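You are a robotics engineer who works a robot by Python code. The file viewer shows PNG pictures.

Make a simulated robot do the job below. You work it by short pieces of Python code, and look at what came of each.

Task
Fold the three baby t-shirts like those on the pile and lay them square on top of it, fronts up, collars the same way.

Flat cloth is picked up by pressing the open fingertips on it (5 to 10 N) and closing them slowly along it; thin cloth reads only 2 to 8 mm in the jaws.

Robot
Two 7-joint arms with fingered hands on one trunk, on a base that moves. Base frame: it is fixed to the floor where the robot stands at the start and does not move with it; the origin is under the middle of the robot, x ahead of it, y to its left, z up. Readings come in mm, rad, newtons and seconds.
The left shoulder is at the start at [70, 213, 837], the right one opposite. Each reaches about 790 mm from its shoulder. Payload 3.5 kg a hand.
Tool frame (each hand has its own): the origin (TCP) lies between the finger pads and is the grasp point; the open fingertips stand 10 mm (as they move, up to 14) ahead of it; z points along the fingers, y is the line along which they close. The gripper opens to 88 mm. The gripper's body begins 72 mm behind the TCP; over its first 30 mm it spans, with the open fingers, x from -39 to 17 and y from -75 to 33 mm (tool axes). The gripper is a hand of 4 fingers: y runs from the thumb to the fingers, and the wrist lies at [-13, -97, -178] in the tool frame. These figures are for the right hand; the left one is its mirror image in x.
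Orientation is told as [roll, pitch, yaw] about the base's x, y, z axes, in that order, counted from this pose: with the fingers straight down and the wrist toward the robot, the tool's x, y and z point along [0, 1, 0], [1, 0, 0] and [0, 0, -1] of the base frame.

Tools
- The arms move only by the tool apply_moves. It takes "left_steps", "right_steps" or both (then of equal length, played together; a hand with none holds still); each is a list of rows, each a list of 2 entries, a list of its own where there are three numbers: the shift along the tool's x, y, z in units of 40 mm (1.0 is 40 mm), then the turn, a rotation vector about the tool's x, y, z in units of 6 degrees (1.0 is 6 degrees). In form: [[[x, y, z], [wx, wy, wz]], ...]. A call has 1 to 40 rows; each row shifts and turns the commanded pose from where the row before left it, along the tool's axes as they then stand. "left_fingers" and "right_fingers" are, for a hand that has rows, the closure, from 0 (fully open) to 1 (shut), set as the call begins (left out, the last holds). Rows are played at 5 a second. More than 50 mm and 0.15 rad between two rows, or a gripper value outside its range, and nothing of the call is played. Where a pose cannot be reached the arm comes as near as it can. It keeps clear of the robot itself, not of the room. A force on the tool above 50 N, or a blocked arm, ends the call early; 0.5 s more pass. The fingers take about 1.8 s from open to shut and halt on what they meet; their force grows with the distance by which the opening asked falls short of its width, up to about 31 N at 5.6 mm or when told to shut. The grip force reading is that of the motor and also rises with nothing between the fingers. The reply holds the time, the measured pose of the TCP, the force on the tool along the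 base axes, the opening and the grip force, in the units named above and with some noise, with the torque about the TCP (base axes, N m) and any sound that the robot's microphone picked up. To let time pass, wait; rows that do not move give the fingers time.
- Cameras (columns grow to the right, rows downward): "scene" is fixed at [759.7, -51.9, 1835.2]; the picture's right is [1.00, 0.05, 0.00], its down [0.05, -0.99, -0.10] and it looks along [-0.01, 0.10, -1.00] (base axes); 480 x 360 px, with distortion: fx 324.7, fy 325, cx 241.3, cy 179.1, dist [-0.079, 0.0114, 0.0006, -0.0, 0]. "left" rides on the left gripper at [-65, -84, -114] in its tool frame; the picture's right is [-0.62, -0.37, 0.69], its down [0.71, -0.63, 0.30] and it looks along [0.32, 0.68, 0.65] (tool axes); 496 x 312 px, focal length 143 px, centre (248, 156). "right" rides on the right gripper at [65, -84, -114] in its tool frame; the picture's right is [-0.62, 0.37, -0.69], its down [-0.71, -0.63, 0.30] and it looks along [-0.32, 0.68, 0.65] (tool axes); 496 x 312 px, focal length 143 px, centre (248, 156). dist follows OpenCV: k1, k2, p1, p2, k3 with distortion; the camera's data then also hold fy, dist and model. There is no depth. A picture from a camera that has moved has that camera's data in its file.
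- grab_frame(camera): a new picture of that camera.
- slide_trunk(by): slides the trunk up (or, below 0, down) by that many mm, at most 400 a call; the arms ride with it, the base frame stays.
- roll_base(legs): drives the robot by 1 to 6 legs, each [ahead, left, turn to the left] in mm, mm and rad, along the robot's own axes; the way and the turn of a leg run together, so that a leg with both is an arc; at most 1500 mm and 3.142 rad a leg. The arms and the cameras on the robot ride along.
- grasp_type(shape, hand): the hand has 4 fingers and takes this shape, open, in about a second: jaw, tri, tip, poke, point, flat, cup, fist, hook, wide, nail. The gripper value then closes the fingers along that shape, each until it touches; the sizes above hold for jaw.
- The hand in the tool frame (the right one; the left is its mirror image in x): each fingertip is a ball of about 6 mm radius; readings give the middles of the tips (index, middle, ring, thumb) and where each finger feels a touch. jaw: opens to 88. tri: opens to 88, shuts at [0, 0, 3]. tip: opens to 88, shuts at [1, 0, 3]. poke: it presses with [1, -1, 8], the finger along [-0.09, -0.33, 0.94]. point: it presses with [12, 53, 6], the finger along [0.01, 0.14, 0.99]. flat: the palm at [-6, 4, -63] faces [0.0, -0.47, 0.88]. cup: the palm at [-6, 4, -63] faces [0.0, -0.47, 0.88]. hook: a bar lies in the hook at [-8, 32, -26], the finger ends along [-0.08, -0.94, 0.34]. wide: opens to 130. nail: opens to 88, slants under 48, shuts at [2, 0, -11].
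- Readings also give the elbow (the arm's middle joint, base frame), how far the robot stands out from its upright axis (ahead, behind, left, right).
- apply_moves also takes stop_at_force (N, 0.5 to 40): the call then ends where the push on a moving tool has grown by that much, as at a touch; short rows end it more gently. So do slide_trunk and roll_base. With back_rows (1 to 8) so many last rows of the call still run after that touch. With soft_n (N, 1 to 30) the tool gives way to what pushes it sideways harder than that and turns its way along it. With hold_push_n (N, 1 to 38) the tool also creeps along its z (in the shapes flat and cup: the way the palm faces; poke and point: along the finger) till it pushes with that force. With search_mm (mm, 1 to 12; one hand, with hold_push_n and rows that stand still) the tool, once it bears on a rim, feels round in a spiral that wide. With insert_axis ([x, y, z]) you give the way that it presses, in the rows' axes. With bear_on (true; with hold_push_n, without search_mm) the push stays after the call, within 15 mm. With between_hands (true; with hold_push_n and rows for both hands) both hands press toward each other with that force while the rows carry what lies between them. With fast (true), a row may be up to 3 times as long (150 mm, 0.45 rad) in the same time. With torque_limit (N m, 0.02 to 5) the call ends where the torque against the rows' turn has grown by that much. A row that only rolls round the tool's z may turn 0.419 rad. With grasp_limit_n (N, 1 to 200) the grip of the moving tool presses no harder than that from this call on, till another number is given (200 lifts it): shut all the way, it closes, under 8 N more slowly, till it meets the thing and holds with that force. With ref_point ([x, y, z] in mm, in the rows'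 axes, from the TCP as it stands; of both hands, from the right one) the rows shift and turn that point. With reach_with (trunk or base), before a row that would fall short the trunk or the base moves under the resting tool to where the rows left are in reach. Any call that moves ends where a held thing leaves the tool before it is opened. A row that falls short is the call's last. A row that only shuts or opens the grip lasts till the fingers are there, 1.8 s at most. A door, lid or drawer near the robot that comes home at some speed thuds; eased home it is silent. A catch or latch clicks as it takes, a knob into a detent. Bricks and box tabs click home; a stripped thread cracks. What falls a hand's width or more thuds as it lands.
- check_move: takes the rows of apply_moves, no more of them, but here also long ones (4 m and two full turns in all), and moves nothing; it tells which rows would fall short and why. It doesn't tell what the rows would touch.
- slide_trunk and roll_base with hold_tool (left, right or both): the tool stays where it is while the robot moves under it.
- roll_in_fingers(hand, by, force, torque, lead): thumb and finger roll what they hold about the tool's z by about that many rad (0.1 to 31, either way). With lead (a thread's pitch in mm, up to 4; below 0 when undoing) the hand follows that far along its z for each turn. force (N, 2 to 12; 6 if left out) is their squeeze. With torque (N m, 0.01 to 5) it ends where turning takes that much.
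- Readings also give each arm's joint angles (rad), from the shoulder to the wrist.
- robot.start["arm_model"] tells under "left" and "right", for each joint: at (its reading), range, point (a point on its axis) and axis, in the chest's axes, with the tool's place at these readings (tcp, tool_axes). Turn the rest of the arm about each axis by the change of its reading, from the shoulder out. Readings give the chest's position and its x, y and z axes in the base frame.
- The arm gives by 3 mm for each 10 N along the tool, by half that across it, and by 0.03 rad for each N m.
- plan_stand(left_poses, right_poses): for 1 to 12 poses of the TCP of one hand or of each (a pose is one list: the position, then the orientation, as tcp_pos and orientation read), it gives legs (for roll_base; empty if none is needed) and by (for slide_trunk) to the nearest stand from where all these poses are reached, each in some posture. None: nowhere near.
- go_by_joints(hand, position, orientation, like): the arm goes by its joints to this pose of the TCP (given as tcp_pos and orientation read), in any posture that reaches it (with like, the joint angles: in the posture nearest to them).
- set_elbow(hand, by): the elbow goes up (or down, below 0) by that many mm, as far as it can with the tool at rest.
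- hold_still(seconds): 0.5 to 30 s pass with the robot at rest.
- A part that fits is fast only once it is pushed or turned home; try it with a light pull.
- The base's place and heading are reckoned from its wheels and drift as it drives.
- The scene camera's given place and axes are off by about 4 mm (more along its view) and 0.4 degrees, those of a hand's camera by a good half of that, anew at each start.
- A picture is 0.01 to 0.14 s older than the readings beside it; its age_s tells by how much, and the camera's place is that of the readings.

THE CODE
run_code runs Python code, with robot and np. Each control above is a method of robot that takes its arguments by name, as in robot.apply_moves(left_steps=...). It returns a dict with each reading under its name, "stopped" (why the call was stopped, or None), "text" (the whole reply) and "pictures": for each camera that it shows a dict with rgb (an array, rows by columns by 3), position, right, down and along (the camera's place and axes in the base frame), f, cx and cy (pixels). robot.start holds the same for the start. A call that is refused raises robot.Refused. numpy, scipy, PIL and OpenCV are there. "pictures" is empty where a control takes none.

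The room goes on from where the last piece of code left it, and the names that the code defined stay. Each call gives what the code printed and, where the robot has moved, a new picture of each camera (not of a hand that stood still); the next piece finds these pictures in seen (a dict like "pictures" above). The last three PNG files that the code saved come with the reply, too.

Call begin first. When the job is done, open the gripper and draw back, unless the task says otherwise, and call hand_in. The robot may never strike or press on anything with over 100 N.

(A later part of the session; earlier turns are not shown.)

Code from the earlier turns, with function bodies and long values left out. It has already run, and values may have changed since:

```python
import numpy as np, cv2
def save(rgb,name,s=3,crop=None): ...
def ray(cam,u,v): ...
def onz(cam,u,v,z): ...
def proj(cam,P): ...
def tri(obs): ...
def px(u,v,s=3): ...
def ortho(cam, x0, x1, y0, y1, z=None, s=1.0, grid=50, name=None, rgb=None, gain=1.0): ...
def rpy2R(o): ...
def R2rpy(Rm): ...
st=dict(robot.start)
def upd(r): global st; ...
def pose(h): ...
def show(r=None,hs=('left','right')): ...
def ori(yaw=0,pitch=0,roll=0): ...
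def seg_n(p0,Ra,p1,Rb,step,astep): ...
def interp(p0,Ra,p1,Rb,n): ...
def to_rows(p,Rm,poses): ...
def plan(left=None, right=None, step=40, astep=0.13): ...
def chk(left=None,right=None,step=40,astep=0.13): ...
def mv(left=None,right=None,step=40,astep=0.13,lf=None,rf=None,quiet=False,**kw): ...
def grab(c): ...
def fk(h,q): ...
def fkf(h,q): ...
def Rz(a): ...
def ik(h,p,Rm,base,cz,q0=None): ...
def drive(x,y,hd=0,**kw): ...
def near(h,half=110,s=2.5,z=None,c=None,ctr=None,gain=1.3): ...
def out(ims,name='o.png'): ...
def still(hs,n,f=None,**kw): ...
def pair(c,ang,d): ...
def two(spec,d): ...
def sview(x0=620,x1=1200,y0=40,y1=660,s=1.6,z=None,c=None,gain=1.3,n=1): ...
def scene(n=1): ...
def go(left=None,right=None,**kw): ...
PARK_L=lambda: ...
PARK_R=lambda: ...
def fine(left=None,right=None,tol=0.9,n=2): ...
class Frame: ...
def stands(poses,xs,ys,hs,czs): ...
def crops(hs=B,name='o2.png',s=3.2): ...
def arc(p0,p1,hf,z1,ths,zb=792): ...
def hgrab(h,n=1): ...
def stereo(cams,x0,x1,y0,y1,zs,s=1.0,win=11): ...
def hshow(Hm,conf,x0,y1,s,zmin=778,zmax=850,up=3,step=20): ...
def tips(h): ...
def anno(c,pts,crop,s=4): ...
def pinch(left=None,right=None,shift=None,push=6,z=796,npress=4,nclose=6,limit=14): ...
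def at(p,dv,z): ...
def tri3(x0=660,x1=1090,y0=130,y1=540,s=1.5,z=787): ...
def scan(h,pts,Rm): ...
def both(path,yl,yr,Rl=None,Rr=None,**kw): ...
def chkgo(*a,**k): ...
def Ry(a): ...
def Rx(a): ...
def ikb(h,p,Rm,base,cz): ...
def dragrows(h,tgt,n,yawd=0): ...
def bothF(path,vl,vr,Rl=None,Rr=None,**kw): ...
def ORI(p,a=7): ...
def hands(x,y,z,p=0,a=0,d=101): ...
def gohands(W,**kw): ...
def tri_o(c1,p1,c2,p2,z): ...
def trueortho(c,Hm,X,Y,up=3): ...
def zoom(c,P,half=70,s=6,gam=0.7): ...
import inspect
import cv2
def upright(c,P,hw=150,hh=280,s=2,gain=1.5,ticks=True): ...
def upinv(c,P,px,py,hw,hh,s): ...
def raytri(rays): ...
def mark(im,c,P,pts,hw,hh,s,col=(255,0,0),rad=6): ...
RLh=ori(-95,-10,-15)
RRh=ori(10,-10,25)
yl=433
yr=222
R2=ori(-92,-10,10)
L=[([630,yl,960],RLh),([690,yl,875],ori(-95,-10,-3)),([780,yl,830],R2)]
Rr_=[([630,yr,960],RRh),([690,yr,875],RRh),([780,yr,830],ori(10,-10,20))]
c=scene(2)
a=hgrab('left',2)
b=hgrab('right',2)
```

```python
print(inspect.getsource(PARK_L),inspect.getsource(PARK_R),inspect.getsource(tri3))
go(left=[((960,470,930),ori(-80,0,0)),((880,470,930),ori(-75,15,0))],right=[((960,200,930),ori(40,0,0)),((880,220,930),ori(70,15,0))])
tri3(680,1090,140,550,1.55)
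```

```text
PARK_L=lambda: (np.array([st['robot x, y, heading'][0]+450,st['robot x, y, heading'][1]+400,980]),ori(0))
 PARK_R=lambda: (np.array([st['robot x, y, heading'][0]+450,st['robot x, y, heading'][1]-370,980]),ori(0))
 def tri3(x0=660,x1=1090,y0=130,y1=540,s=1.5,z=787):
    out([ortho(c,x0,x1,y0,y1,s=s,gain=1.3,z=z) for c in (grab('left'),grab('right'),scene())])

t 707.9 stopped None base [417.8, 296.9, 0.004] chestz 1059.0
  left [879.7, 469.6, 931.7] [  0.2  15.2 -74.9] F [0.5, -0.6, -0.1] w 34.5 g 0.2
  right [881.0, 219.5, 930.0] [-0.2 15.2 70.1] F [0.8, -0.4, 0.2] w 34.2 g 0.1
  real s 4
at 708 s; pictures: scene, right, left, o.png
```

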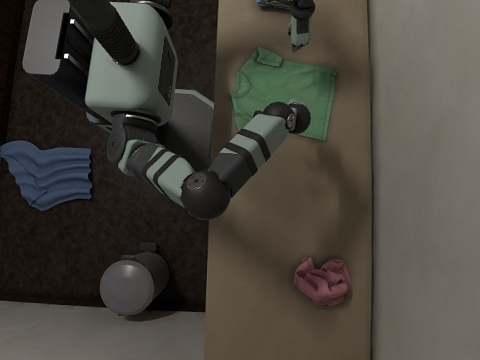

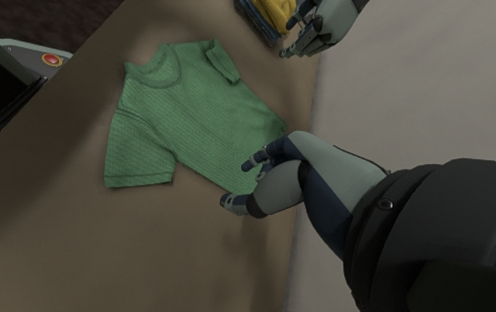

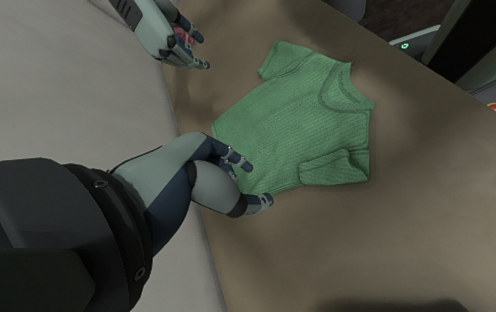

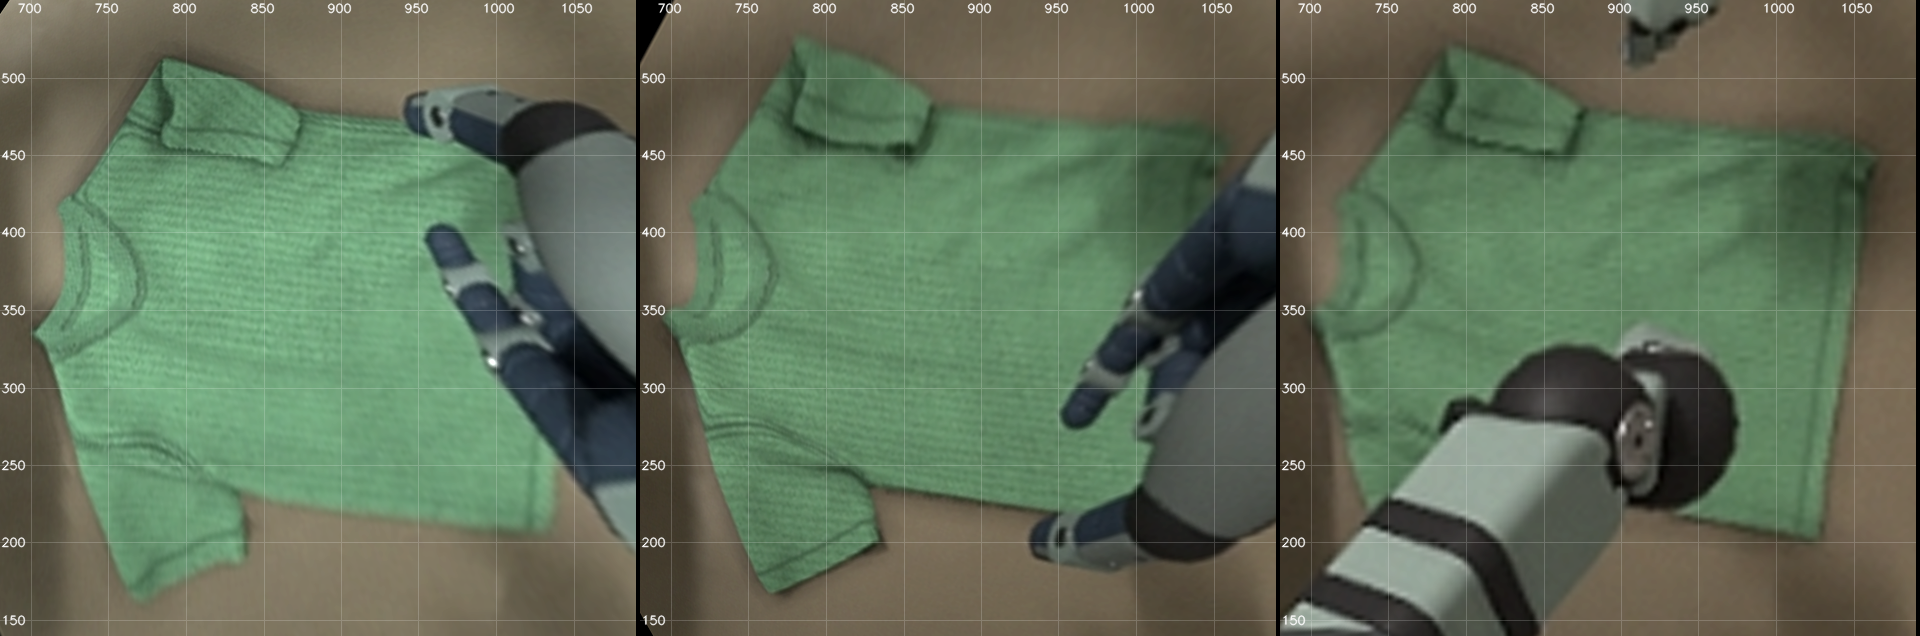

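```python
Rg=ori(-105,0,0)
go(left=[((820,430,840),Rg),((818,428,805),Rg),((818,428,794.5),Rg)],lf=0.9,step=20)
print(st['left_fingertips'])
go(left=[((828,462,795),Rg)],step=8)
a=hgrab('left',2); save(a['rgb'],'l.png',5,crop=(150,60,430,290))
```

```text
t 710.7 stopped None base [417.8, 296.9, 0.004] chestz 1059.4
  left [819.0, 425.8, 793.2] [   0.2    0.  -104.9] F [0.7, 0.4, -0.3] w 9.3 g 0.0
  real s 14
[[-0.8, 9.6, 3.0], [6.5, -2.8, -39.6], [20.7, -5.4, -45.8], [0.2, -10.5, 1.6]]
t 712.2 stopped None base [417.8, 296.9, 0.004] chestz 1059.4
  left [828.3, 462.8, 794.9] [   0.2    0.  -104.9] F [-0.3, -0.7, -0.6] w 9.3 g 0.1
  real s 18
at 712 s; pictures: scene, left, l.png
```

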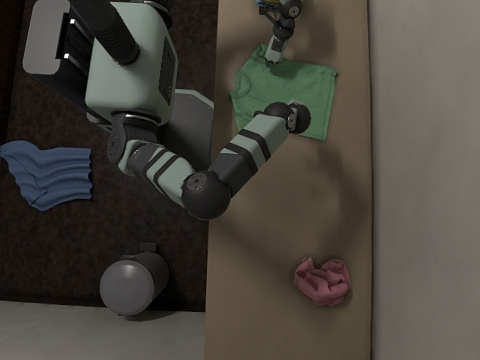

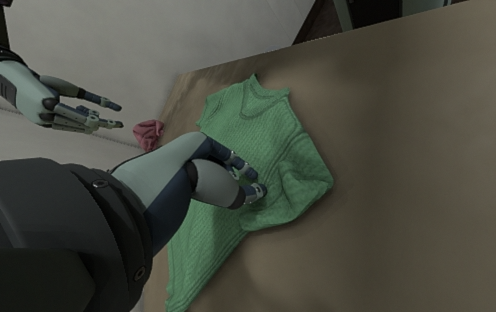

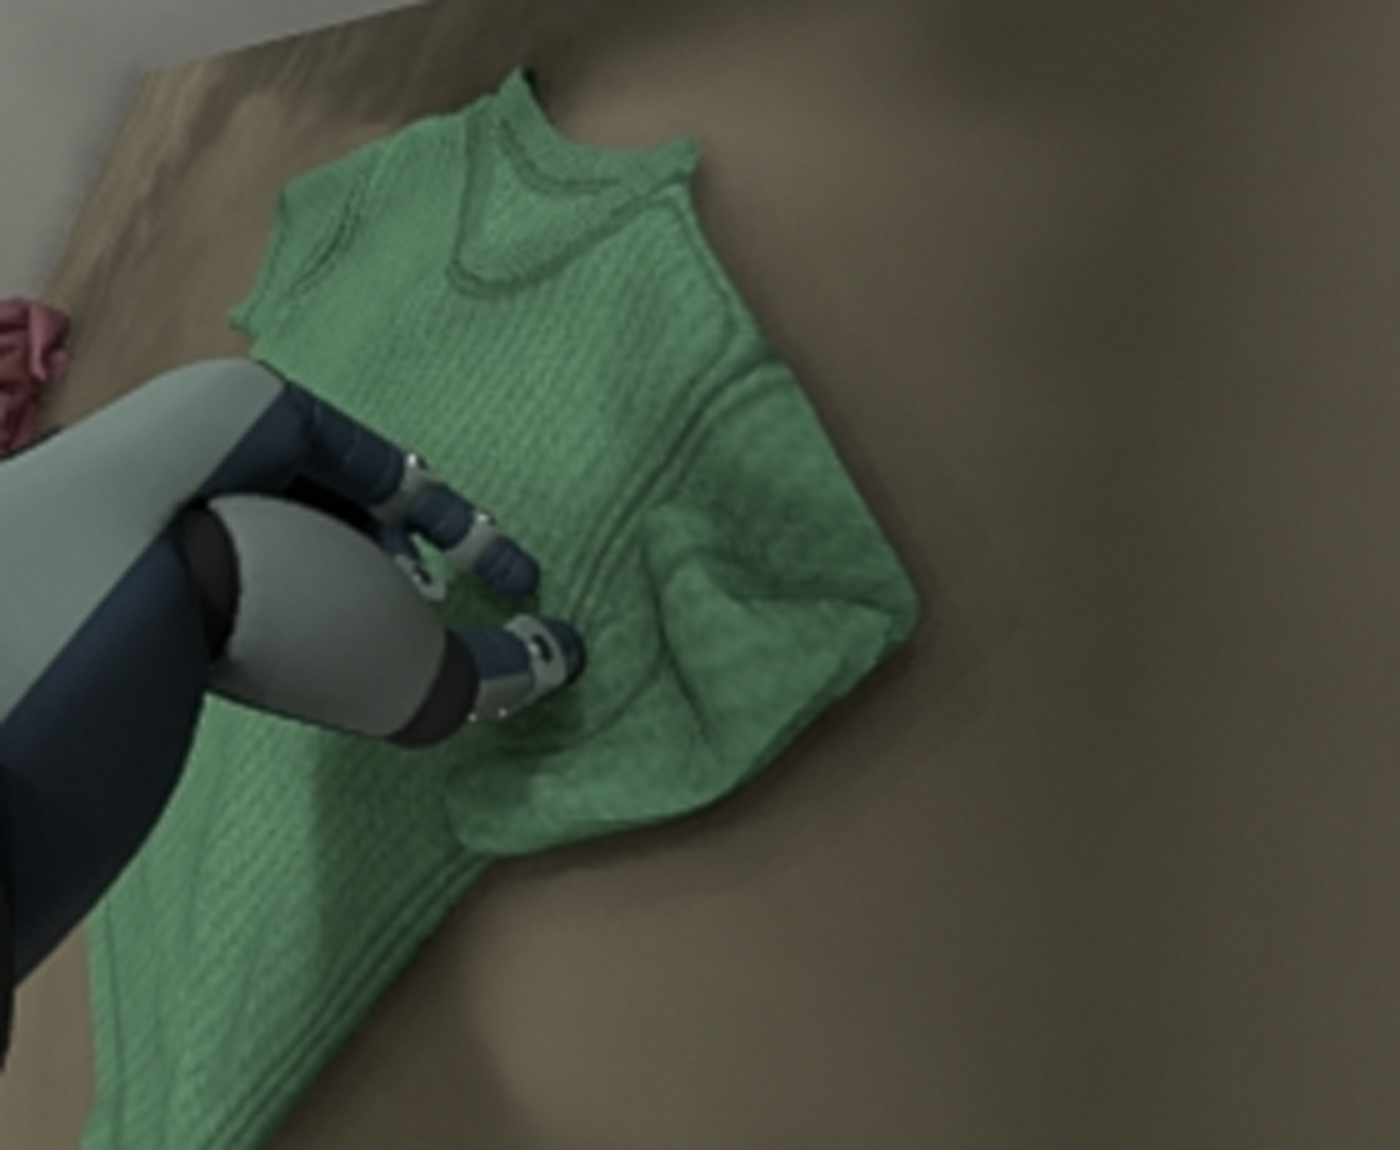

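```python
go(left=[((838,500,794.5),Rg),((848,540,794),Rg),((856,575,794),Rg)],step=9)
go(left=[((860,580,850),Rg),((880,540,900),ori(-80,15,0))],step=25)
tri3(680,1090,140,600,1.5)
```

```text
t 715.4 stopped None base [417.8, 296.9, 0.004] chestz 1058.4
  left [856.3, 577.1, 794.7] [ 1.000e-01 -2.000e-01 -1.053e+02] F [0.6, 0.0, -0.1] w 9.4 g 0.1
  real s 28
t 717.4 stopped None base [417.8, 296.9, 0.004] chestz 1058.0
  left [881.2, 538.8, 899.5] [ -0.1  15.2 -80. ] F [0.0, -0.3, 0.1] w 9.4 g 0.0
  real s 6
at 717 s; pictures: scene, left, o.png
```

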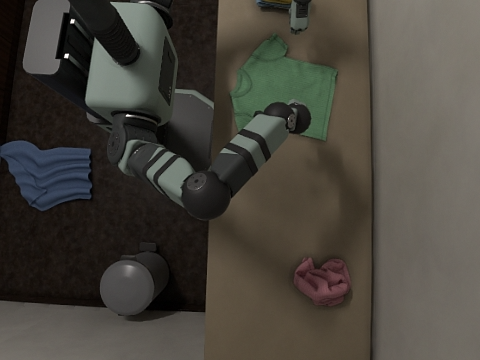

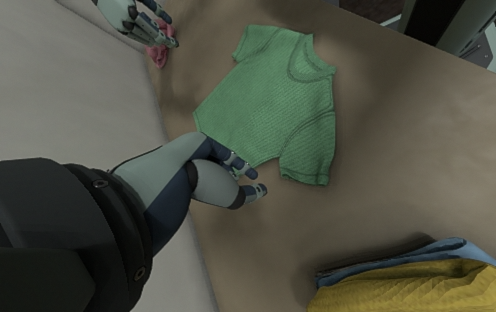

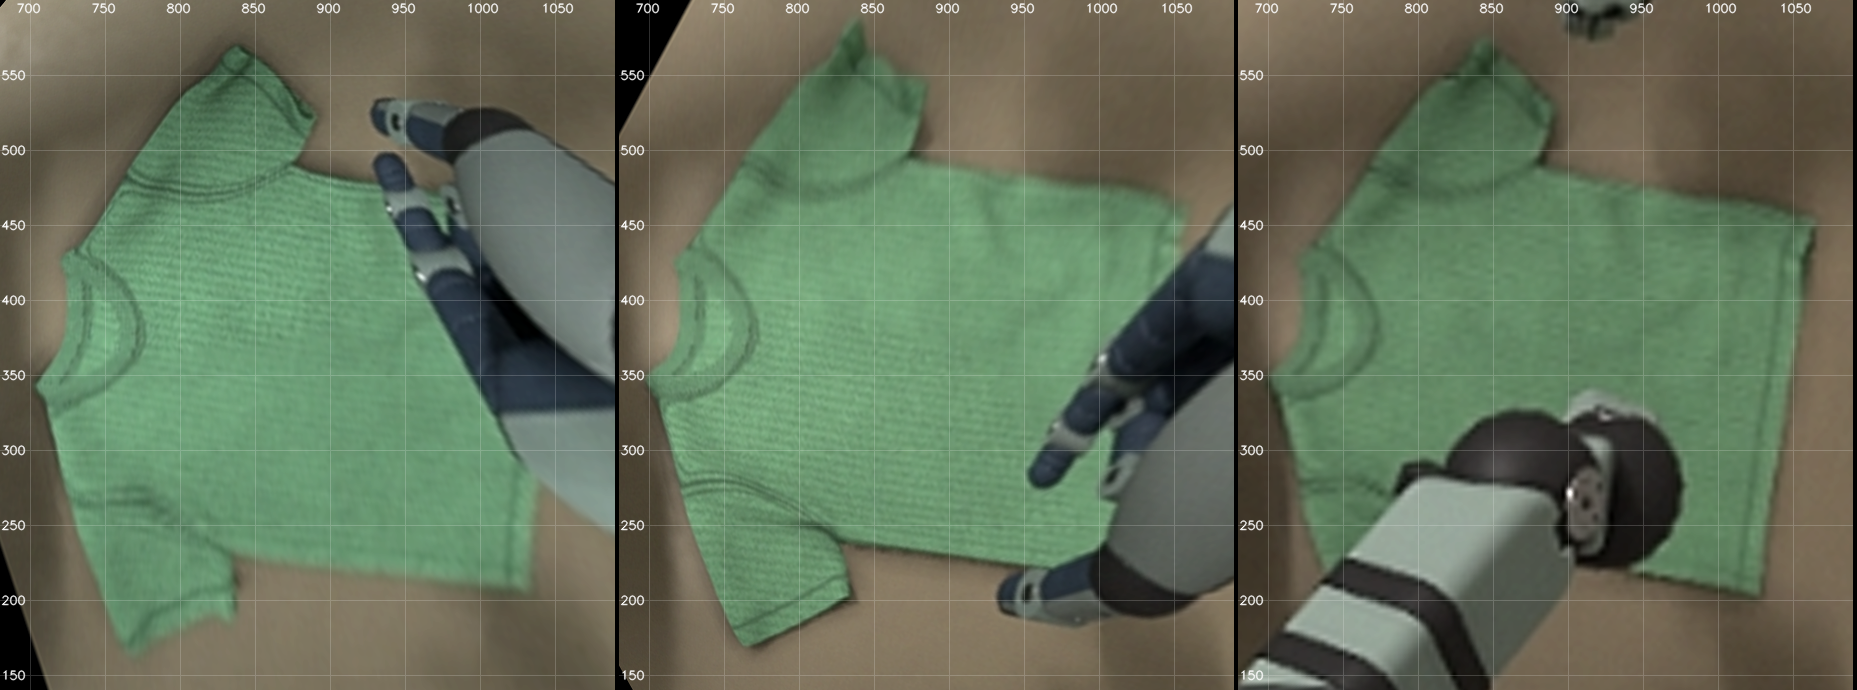

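```python
go(left=[((1020,510,860),ori(-85,0,12))],right=[((900,100,960),ori(30,0,0)),((860,-20,980),ori(0,0,0))])
a=hgrab('left',3)
out([ortho(a,940,1100,380,520,z=787,s=5,grid=20,gain=1.4)],'c.png')
out([sview(660,1100,130,600,s=2.2,n=3,z=785)],'s.png')
```

```text
!! off target right 129.4 time_s: 719.6
left_tcp_pos: [1019.5, 509.7, 859.2]
left_orientation: [0.204, 0.004, -1.484]
left_contact_force: [-0.7, 0.0, 0.0]
left_ft_torque: [0.01, -0.02, -0.01]
left_width: 9.4
left_grip_force: 0.1
left_shape: tip
left_fingertips: [[-0.8, 9.6, 3.0], [6.5, -2.8, -39.6], [20.7, -5.4, -45.8], [0.2
t 719.6 stopped None base [417.8, 296.9, 0.004] chestz 1057.7
  left [1019.5, 509.7, 859.2] [ 11.7   0.2 -85. ] F [-0.7, 0.0, 0.0] w 9.4 g 0.1
  right [900.8, 101.2, 960.3] [ 0.2 -0.1 30.2] F [-0.8, 0.4, 0.5] w 34.2 g 0.1
  real s 3
at 720 s; pictures: scene, right, left, c.png, s.png
```

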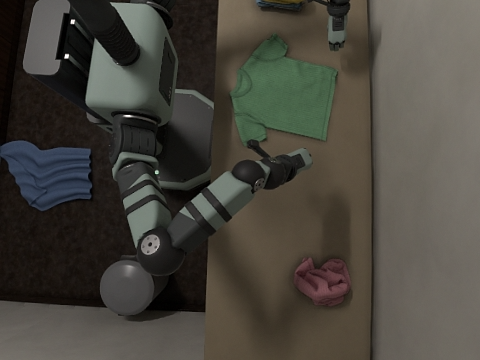

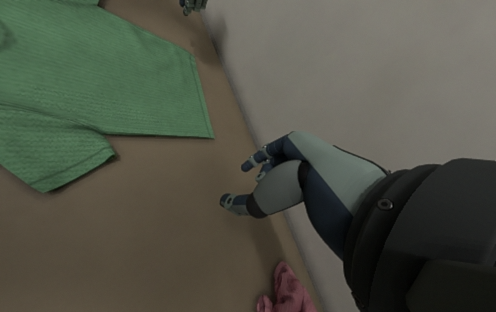

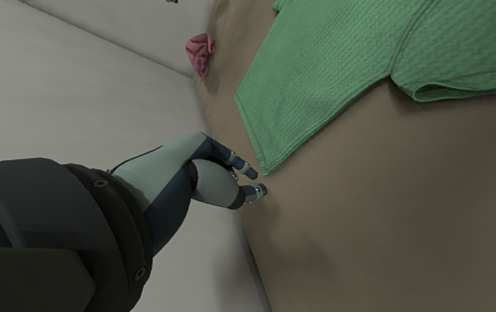

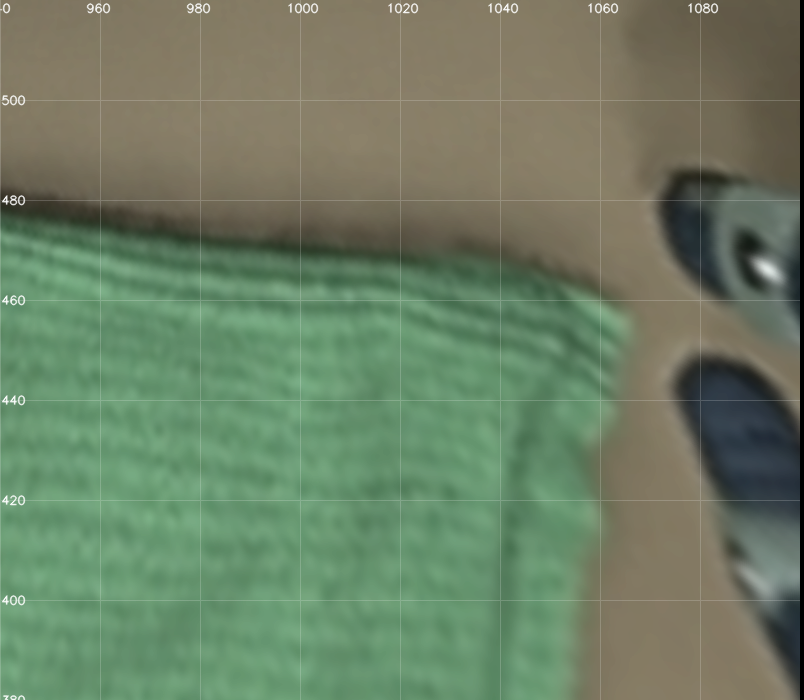

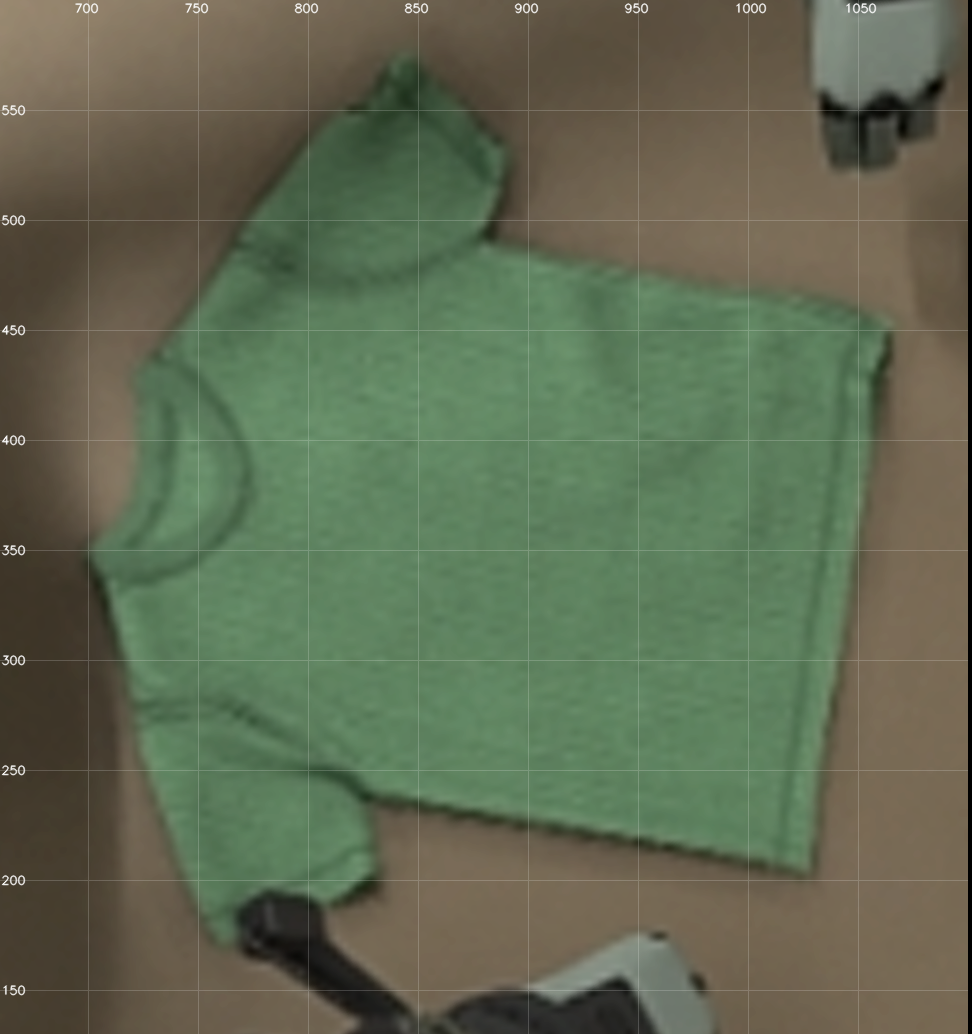

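```python
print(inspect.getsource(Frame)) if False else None
F=Frame((712,388.5),-10.3)
print(F(340,127,0),F.inv((1065,453)))
go(left=[((930,540,900),ori(-95,0,0))],right=[((920,180,900),ori(60,0,0))])
drive(412,488,0)
RLs=ori(-103,0,0); RRs=ori(76,0,0)
print(chk(left=[(F(92,160,850),RLs),(F(92,160,795),RLs),(F(92,72,863),RLs),(F(92,1,806),RLs)],right=[(F(322,107,850),RRs),(F(322,107,795),RRs),(F(322,72,819),RRs),(F(322,49,799),RRs)])['text'][:300])
```

```text
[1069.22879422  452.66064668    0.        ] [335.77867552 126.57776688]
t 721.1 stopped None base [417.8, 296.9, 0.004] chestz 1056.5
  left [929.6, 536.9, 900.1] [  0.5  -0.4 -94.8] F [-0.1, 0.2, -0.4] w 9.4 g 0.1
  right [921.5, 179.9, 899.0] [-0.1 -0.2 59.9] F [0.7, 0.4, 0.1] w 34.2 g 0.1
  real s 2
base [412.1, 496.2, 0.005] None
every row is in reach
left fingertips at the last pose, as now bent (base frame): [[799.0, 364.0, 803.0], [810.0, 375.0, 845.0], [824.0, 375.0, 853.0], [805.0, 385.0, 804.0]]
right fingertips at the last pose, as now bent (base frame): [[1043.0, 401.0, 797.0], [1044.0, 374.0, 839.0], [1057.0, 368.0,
at 723 s; pictures: scene, right, left
```

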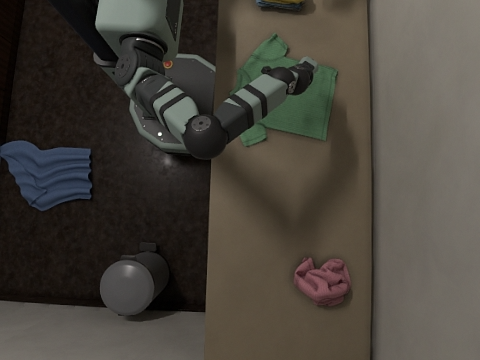

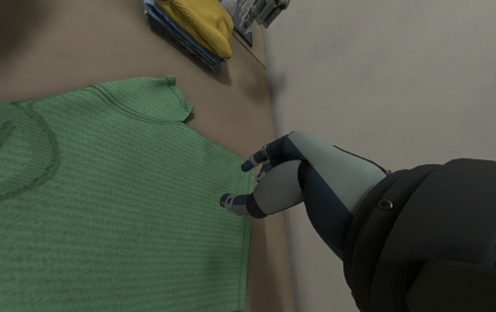

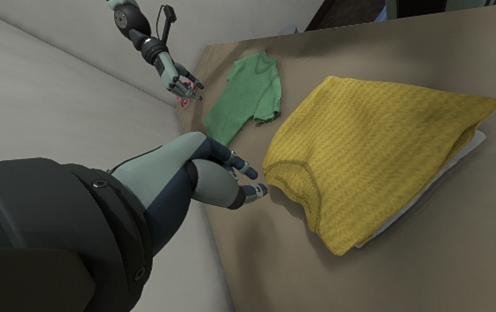

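```python
go(left=[((880,620,900),RLs),(F(92,160,835),RLs)],right=[(F(322,100,880),RRs),(F(322,107,820),RRs)],lf=0.64,rf=0.74)
out([near('left',half=80,s=5,z=786),near('right',half=60,s=6.66,z=786)])
```

```text
t 725.8 stopped None base [412.1, 496.2, 0.004] chestz 1058.0
  left [831.5, 529.6, 835.5] [ 1.00e-01  0.00e+00 -1.03e+02] F [0.3, -0.6, -1.1] w 32.2 g 0.0
  right [1047.7, 435.2, 820.1] [ 0.   0.  76.1] F [-0.6, 0.2, 0.4] w 21.4 g 0.1
  real s 3
Traceback (most recent call last):
  File "code148", line 3, in <module>
    out([near('left',half=80,s=5,z=786),near('right',half=60,s=6.66,z=786)])
         ~~~~^^^^^^^^^^^^^^^^^^^^^^^^^^
  File "code14", line 9, in near
    im=ortho(c,x0,x1,y0,y1,z=z,s=s,grid=20,gain=gain); mark(im,x0,y1,s,tips(h)); return im
                                                       ~~~~^^^^^^^^^^^^^^^^^^^^
TypeError: mark() missing 2 required positional arguments: 'hh' and 's'
at 726 s; pictures: scene, right, left
```

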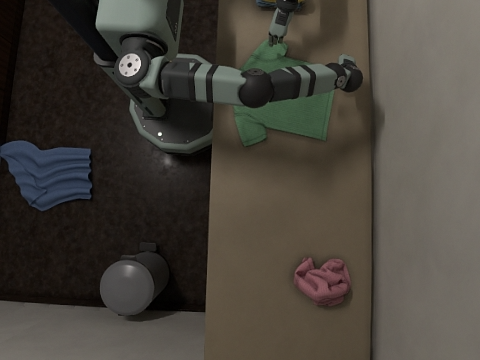

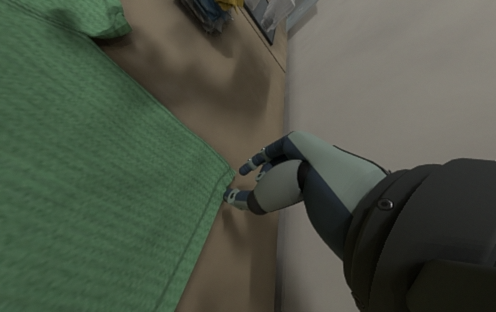

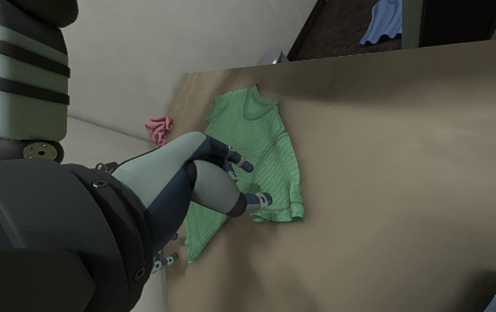

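```python
markU=mark
def mark(im,x0,y1,s,pts):
    for q in pts: cv2.circle(im,(int((q[0]-x0)*s),int((y1-q[1])*s)),int(6*s),(255,0,0),1)
    return im
def fview(c,F,u0,u1,v0,v1,z=786,s=3,grid=20,gain=1.35,pts=None):
    R=300
    ctr=F((u0+u1)/2,(v0+v1)/2,0); half=int(np.hypot(u1-u0,v1-v0)/2+5)
    x0,x1,y0,y1=ctr[0]-half,ctr[0]+half,ctr[1]-half,ctr[1]+half
    us=np.arange(u0,u1,1/s); vs=np.arange(v1,v0,-1/s); U,V=np.meshgrid(us,vs)
    o=F(0,0,0); eu=F(1,0,0)-o; ev=F(0,1,0)-o
    Q=o+U[...,None]*eu+V[...,None]*ev; Q[...,2]=z
    uv=np.asarray(proj(c,Q.reshape(-1,3)))
    if uv.shape[0]==2 and uv.shape[1]!=2: uv=uv.T
    zc=(Q.reshape(-1,3)-np.array(c['position']))@np.array(c['along'])
    uv=np.where(zc[:,None]>1,uv[:,:2],-10).reshape(U.shape+(2,)).astype(np.float32)
    im=np.ascontiguousarray(cv2.remap(np.clip(c['rgb'].astype(np.float32)*gain,0,255).astype(np.uint8),uv[...,0],uv[...,1],cv2.INTER_CUBIC))
    ov=im.copy()
    for u in range(int(np.ceil(u0/grid))*grid,int(u1),grid):
        x=int((u-u0)*s); cv2.line(ov,(x,0),(x,im.shape[0]),(255,255,255),1); cv2.putText(im,str(u),(x+2,12),cv2.FONT_HERSHEY_SIMPLEX,0.4,(255,255,255),1); cv2.putText(ov,str(u),(x+2,12),cv2.FONT_HERSHEY_SIMPLEX,0.4,(255,255,255),1)
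    for v in range(int(np.ceil(v0/grid))*grid,int(v1),grid):
        y=int((v1-v)*s); cv2.line(ov,(0,y),(im.shape[1],y),(255,255,255),1); cv2.putText(im,str(v),(0,y-2),cv2.FONT_HERSHEY_SIMPLEX,0.4,(255,255,255),1); cv2.putText(ov,str(v),(0,y-2),cv2.FONT_HERSHEY_SIMPLEX,0.4,(255,255,255),1)
    im=cv2.addWeighted(ov,0.25,im,0.75,0)
    for q in (pts if pts is not None else []):
        u,v=F.inv(q[:2])[:2]; cv2.circle(im,(int((u-u0)*s),int((v1-v)*s)),int(6*s),(255,0,0),1)
    return im
a=hgrab('left',3); b=hgrab('right',3)
out([fview(a,F,-10,200,-20,230,s=3.6,pts=tips('left')),fview(b,F,120,370,-20,230,s=3.6,pts=tips('right'))])
```

```text
at 726 s; pictures: o.png
```

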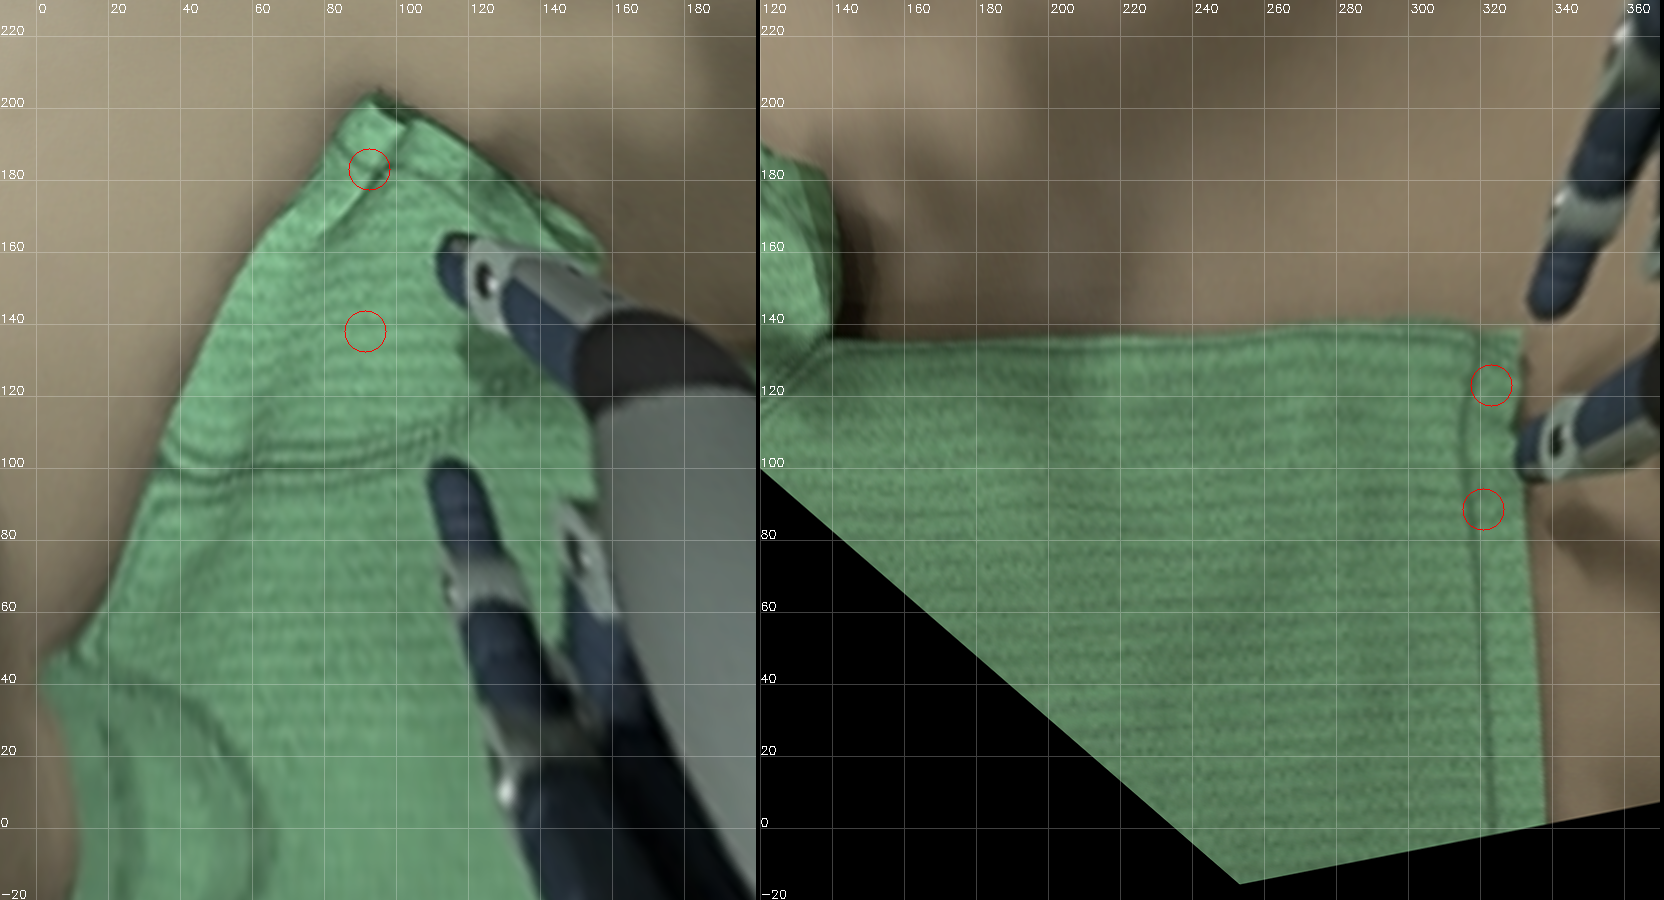

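```python
vd=(F(0,1,0)-F(0,0,0))[:2]; ud=(F(1,0,0)-F(0,0,0))[:2]
pinch(left=(F(95,156,0)[:2],RLs),right=(F(316,109,0)[:2],RRs),shift={'left':-8*vd,'right':-7*vd},push=6.5,z=793.5,npress=5,nclose=7,limit=14)
pl=pose('left')[0]; pr=pose('right')[0]; print(F.inv(pl[:2]),F.inv(pr[:2]))
go(left=[(F(95,135,825),RLs)],right=[(F(316,95,810),RRs)],step=10)
a=hgrab('left',2); b=hgrab('right',2)
save(a['rgb'],'l.png',4,crop=(120,50,420,300)); save(b['rgb'],'r.png',4,crop=(0,0,330,300))
```

```text
t 728.9 stopped None base [412.1, 496.2, 0.005] chestz 1058.2
  left [830.7, 525.2, 791.8] [ 0.00e+00  1.00e-01 -1.03e+02] F [-1.2, 0.7, 8.3] w 30.8 g 0.1
  right [1042.5, 439.7, 791.2] [-0.2 -0.1 76. ] F [-0.6, -0.1, 5.3] w 26.4 g 8.4
t 730.8 stopped None base [412.1, 496.2, 0.004] chestz 1058.2
  left [832.3, 517.3, 792.2] [   0.2    0.2 -103.1] F [-1.4, 1.2, 6.7] w 0.0 g 14.3
  right [1039.9, 433.8, 789.7] [-0.1 -0.2 76.1] F [-1.5, 0.9, 6.7] w 4.8 g 14.3
[[[-3.3, 2.3, 2.4], [0.1, -8.9, 3.5]], [[1.9, 2.7, 2.1], [-5.4, -3.5, 0.3]]]
[ 95.33164476 148.23429936] [314.51616359 103.19923856]
t 732.3 stopped None base [412.1, 496.2, 0.005] chestz 1057.7
  left [827.1, 503.6, 821.1] [-5.000e-01 -1.000e-01 -1.031e+02] F [0.2, 0.3, -0.4] w 0.0 g 14.2
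  right [1039.9, 423.4, 805.2] [-0.1  0.1 76.1] F [0.2, -0.2, 0.0] w 4.7 g 14.1
  real s 20
at 732 s; pictures: scene, right, left, l.png, r.png
```

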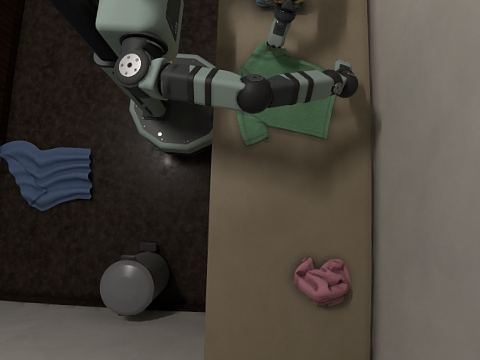

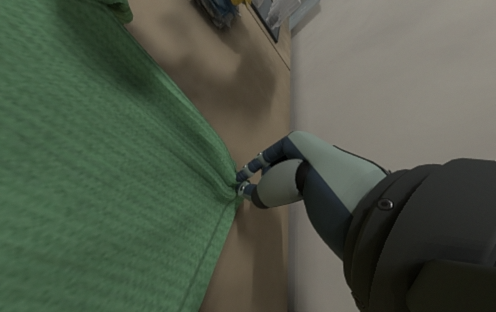

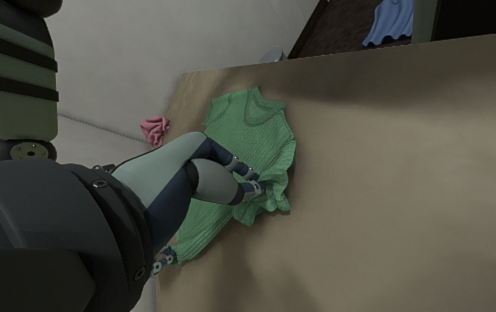

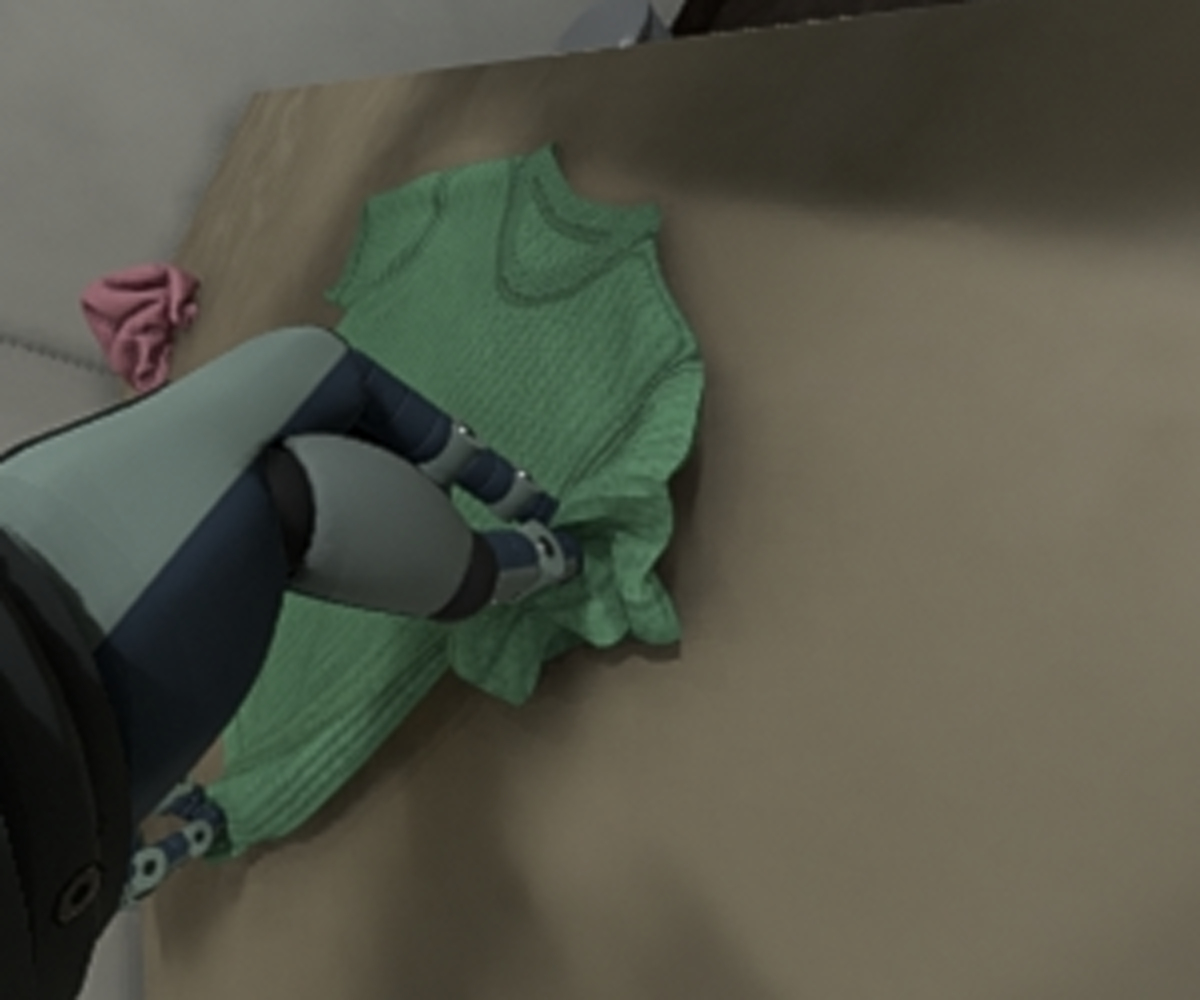

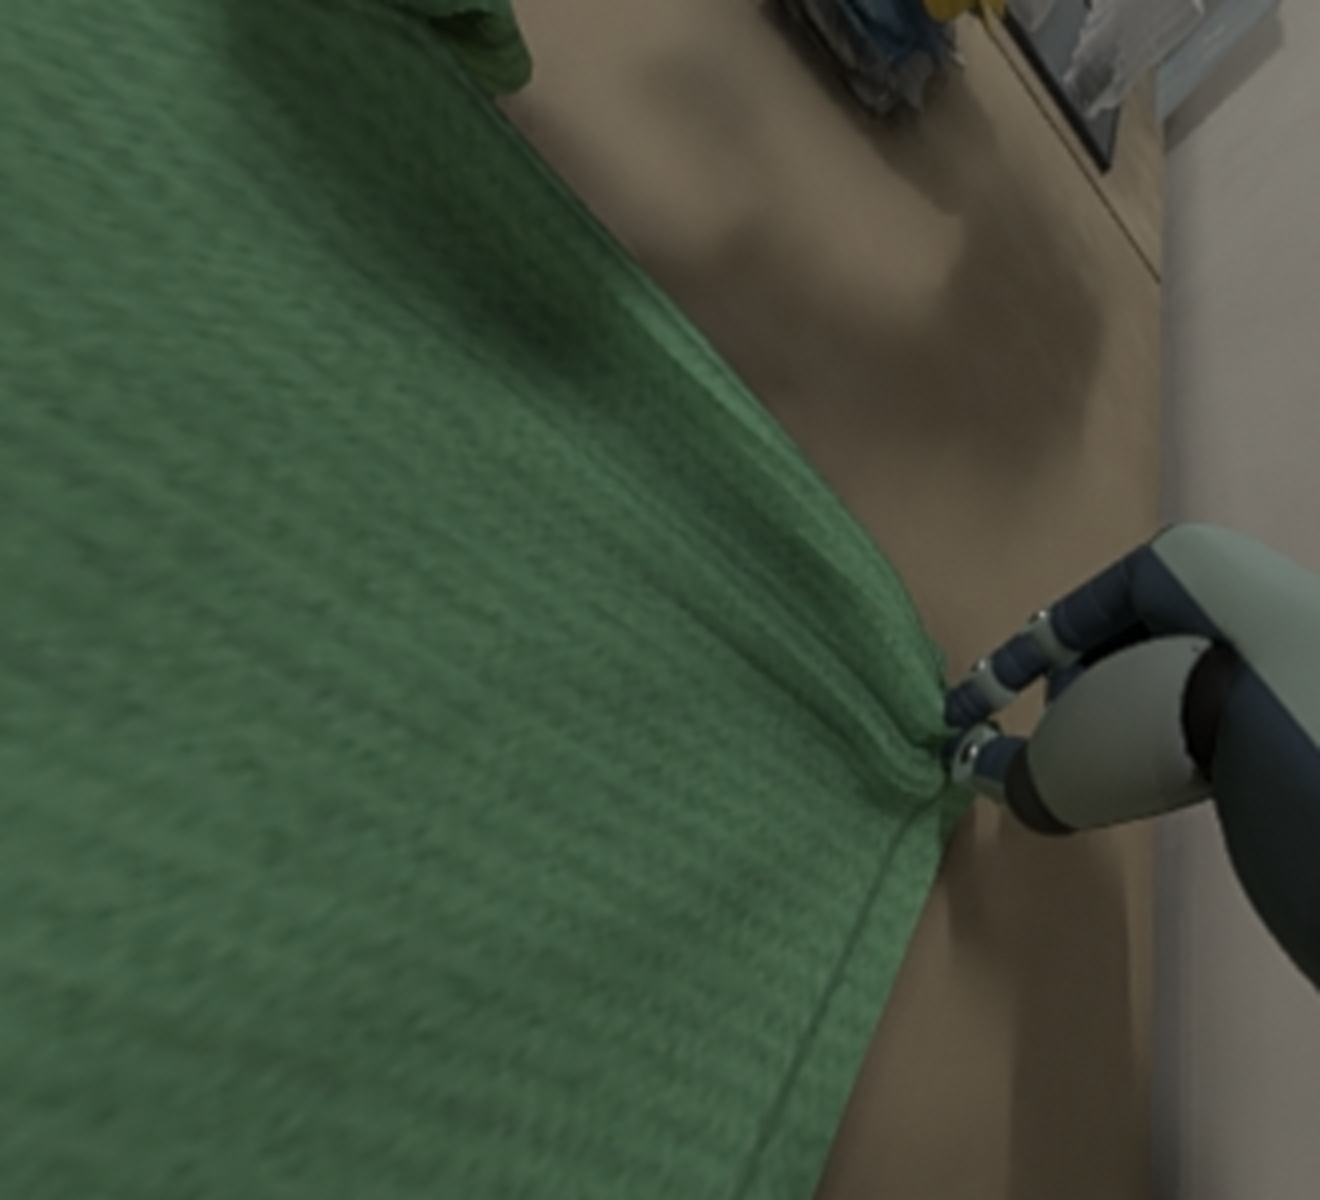

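```python
L=[(F(95,112,847),RLs),(F(95,72,860),RLs),(F(95,38,848),RLs),(F(95,15,826),RLs),(F(95,6,812),RLs)]
Rr_=[(F(316,86,815),RRs),(F(316,72,819),RRs),(F(316,58,814),RRs),(F(316,50,805),RRs),(F(316,47,800),RRs)]
go(left=L,right=Rr_,step=12)
a=hgrab('left',3); b=hgrab('right',3); c=scene(2)
out([fview(a,F,-10,360,-120,160,s=2.6,z=792,pts=tips('left')),fview(b,F,-10,360,-120,160,s=2.6,z=792,pts=tips('right'))])
save(a['rgb'],'l.png',4,crop=(120,20,460,300))
```

```text
t 736.7 stopped None base [412.1, 496.2, 0.004] chestz 1055.4
  left [807.0, 377.1, 811.5] [   0.3   -0.2 -103. ] F [-0.4, 1.2, -0.2] w 0.0 g 14.0
  right [1032.6, 378.5, 800.2] [ 0.1 -0.1 75.5] F [0.5, 0.5, -0.9] w 4.7 g 14.2
  real s 57
at 737 s; pictures: scene, right, left, o.png, l.png
```

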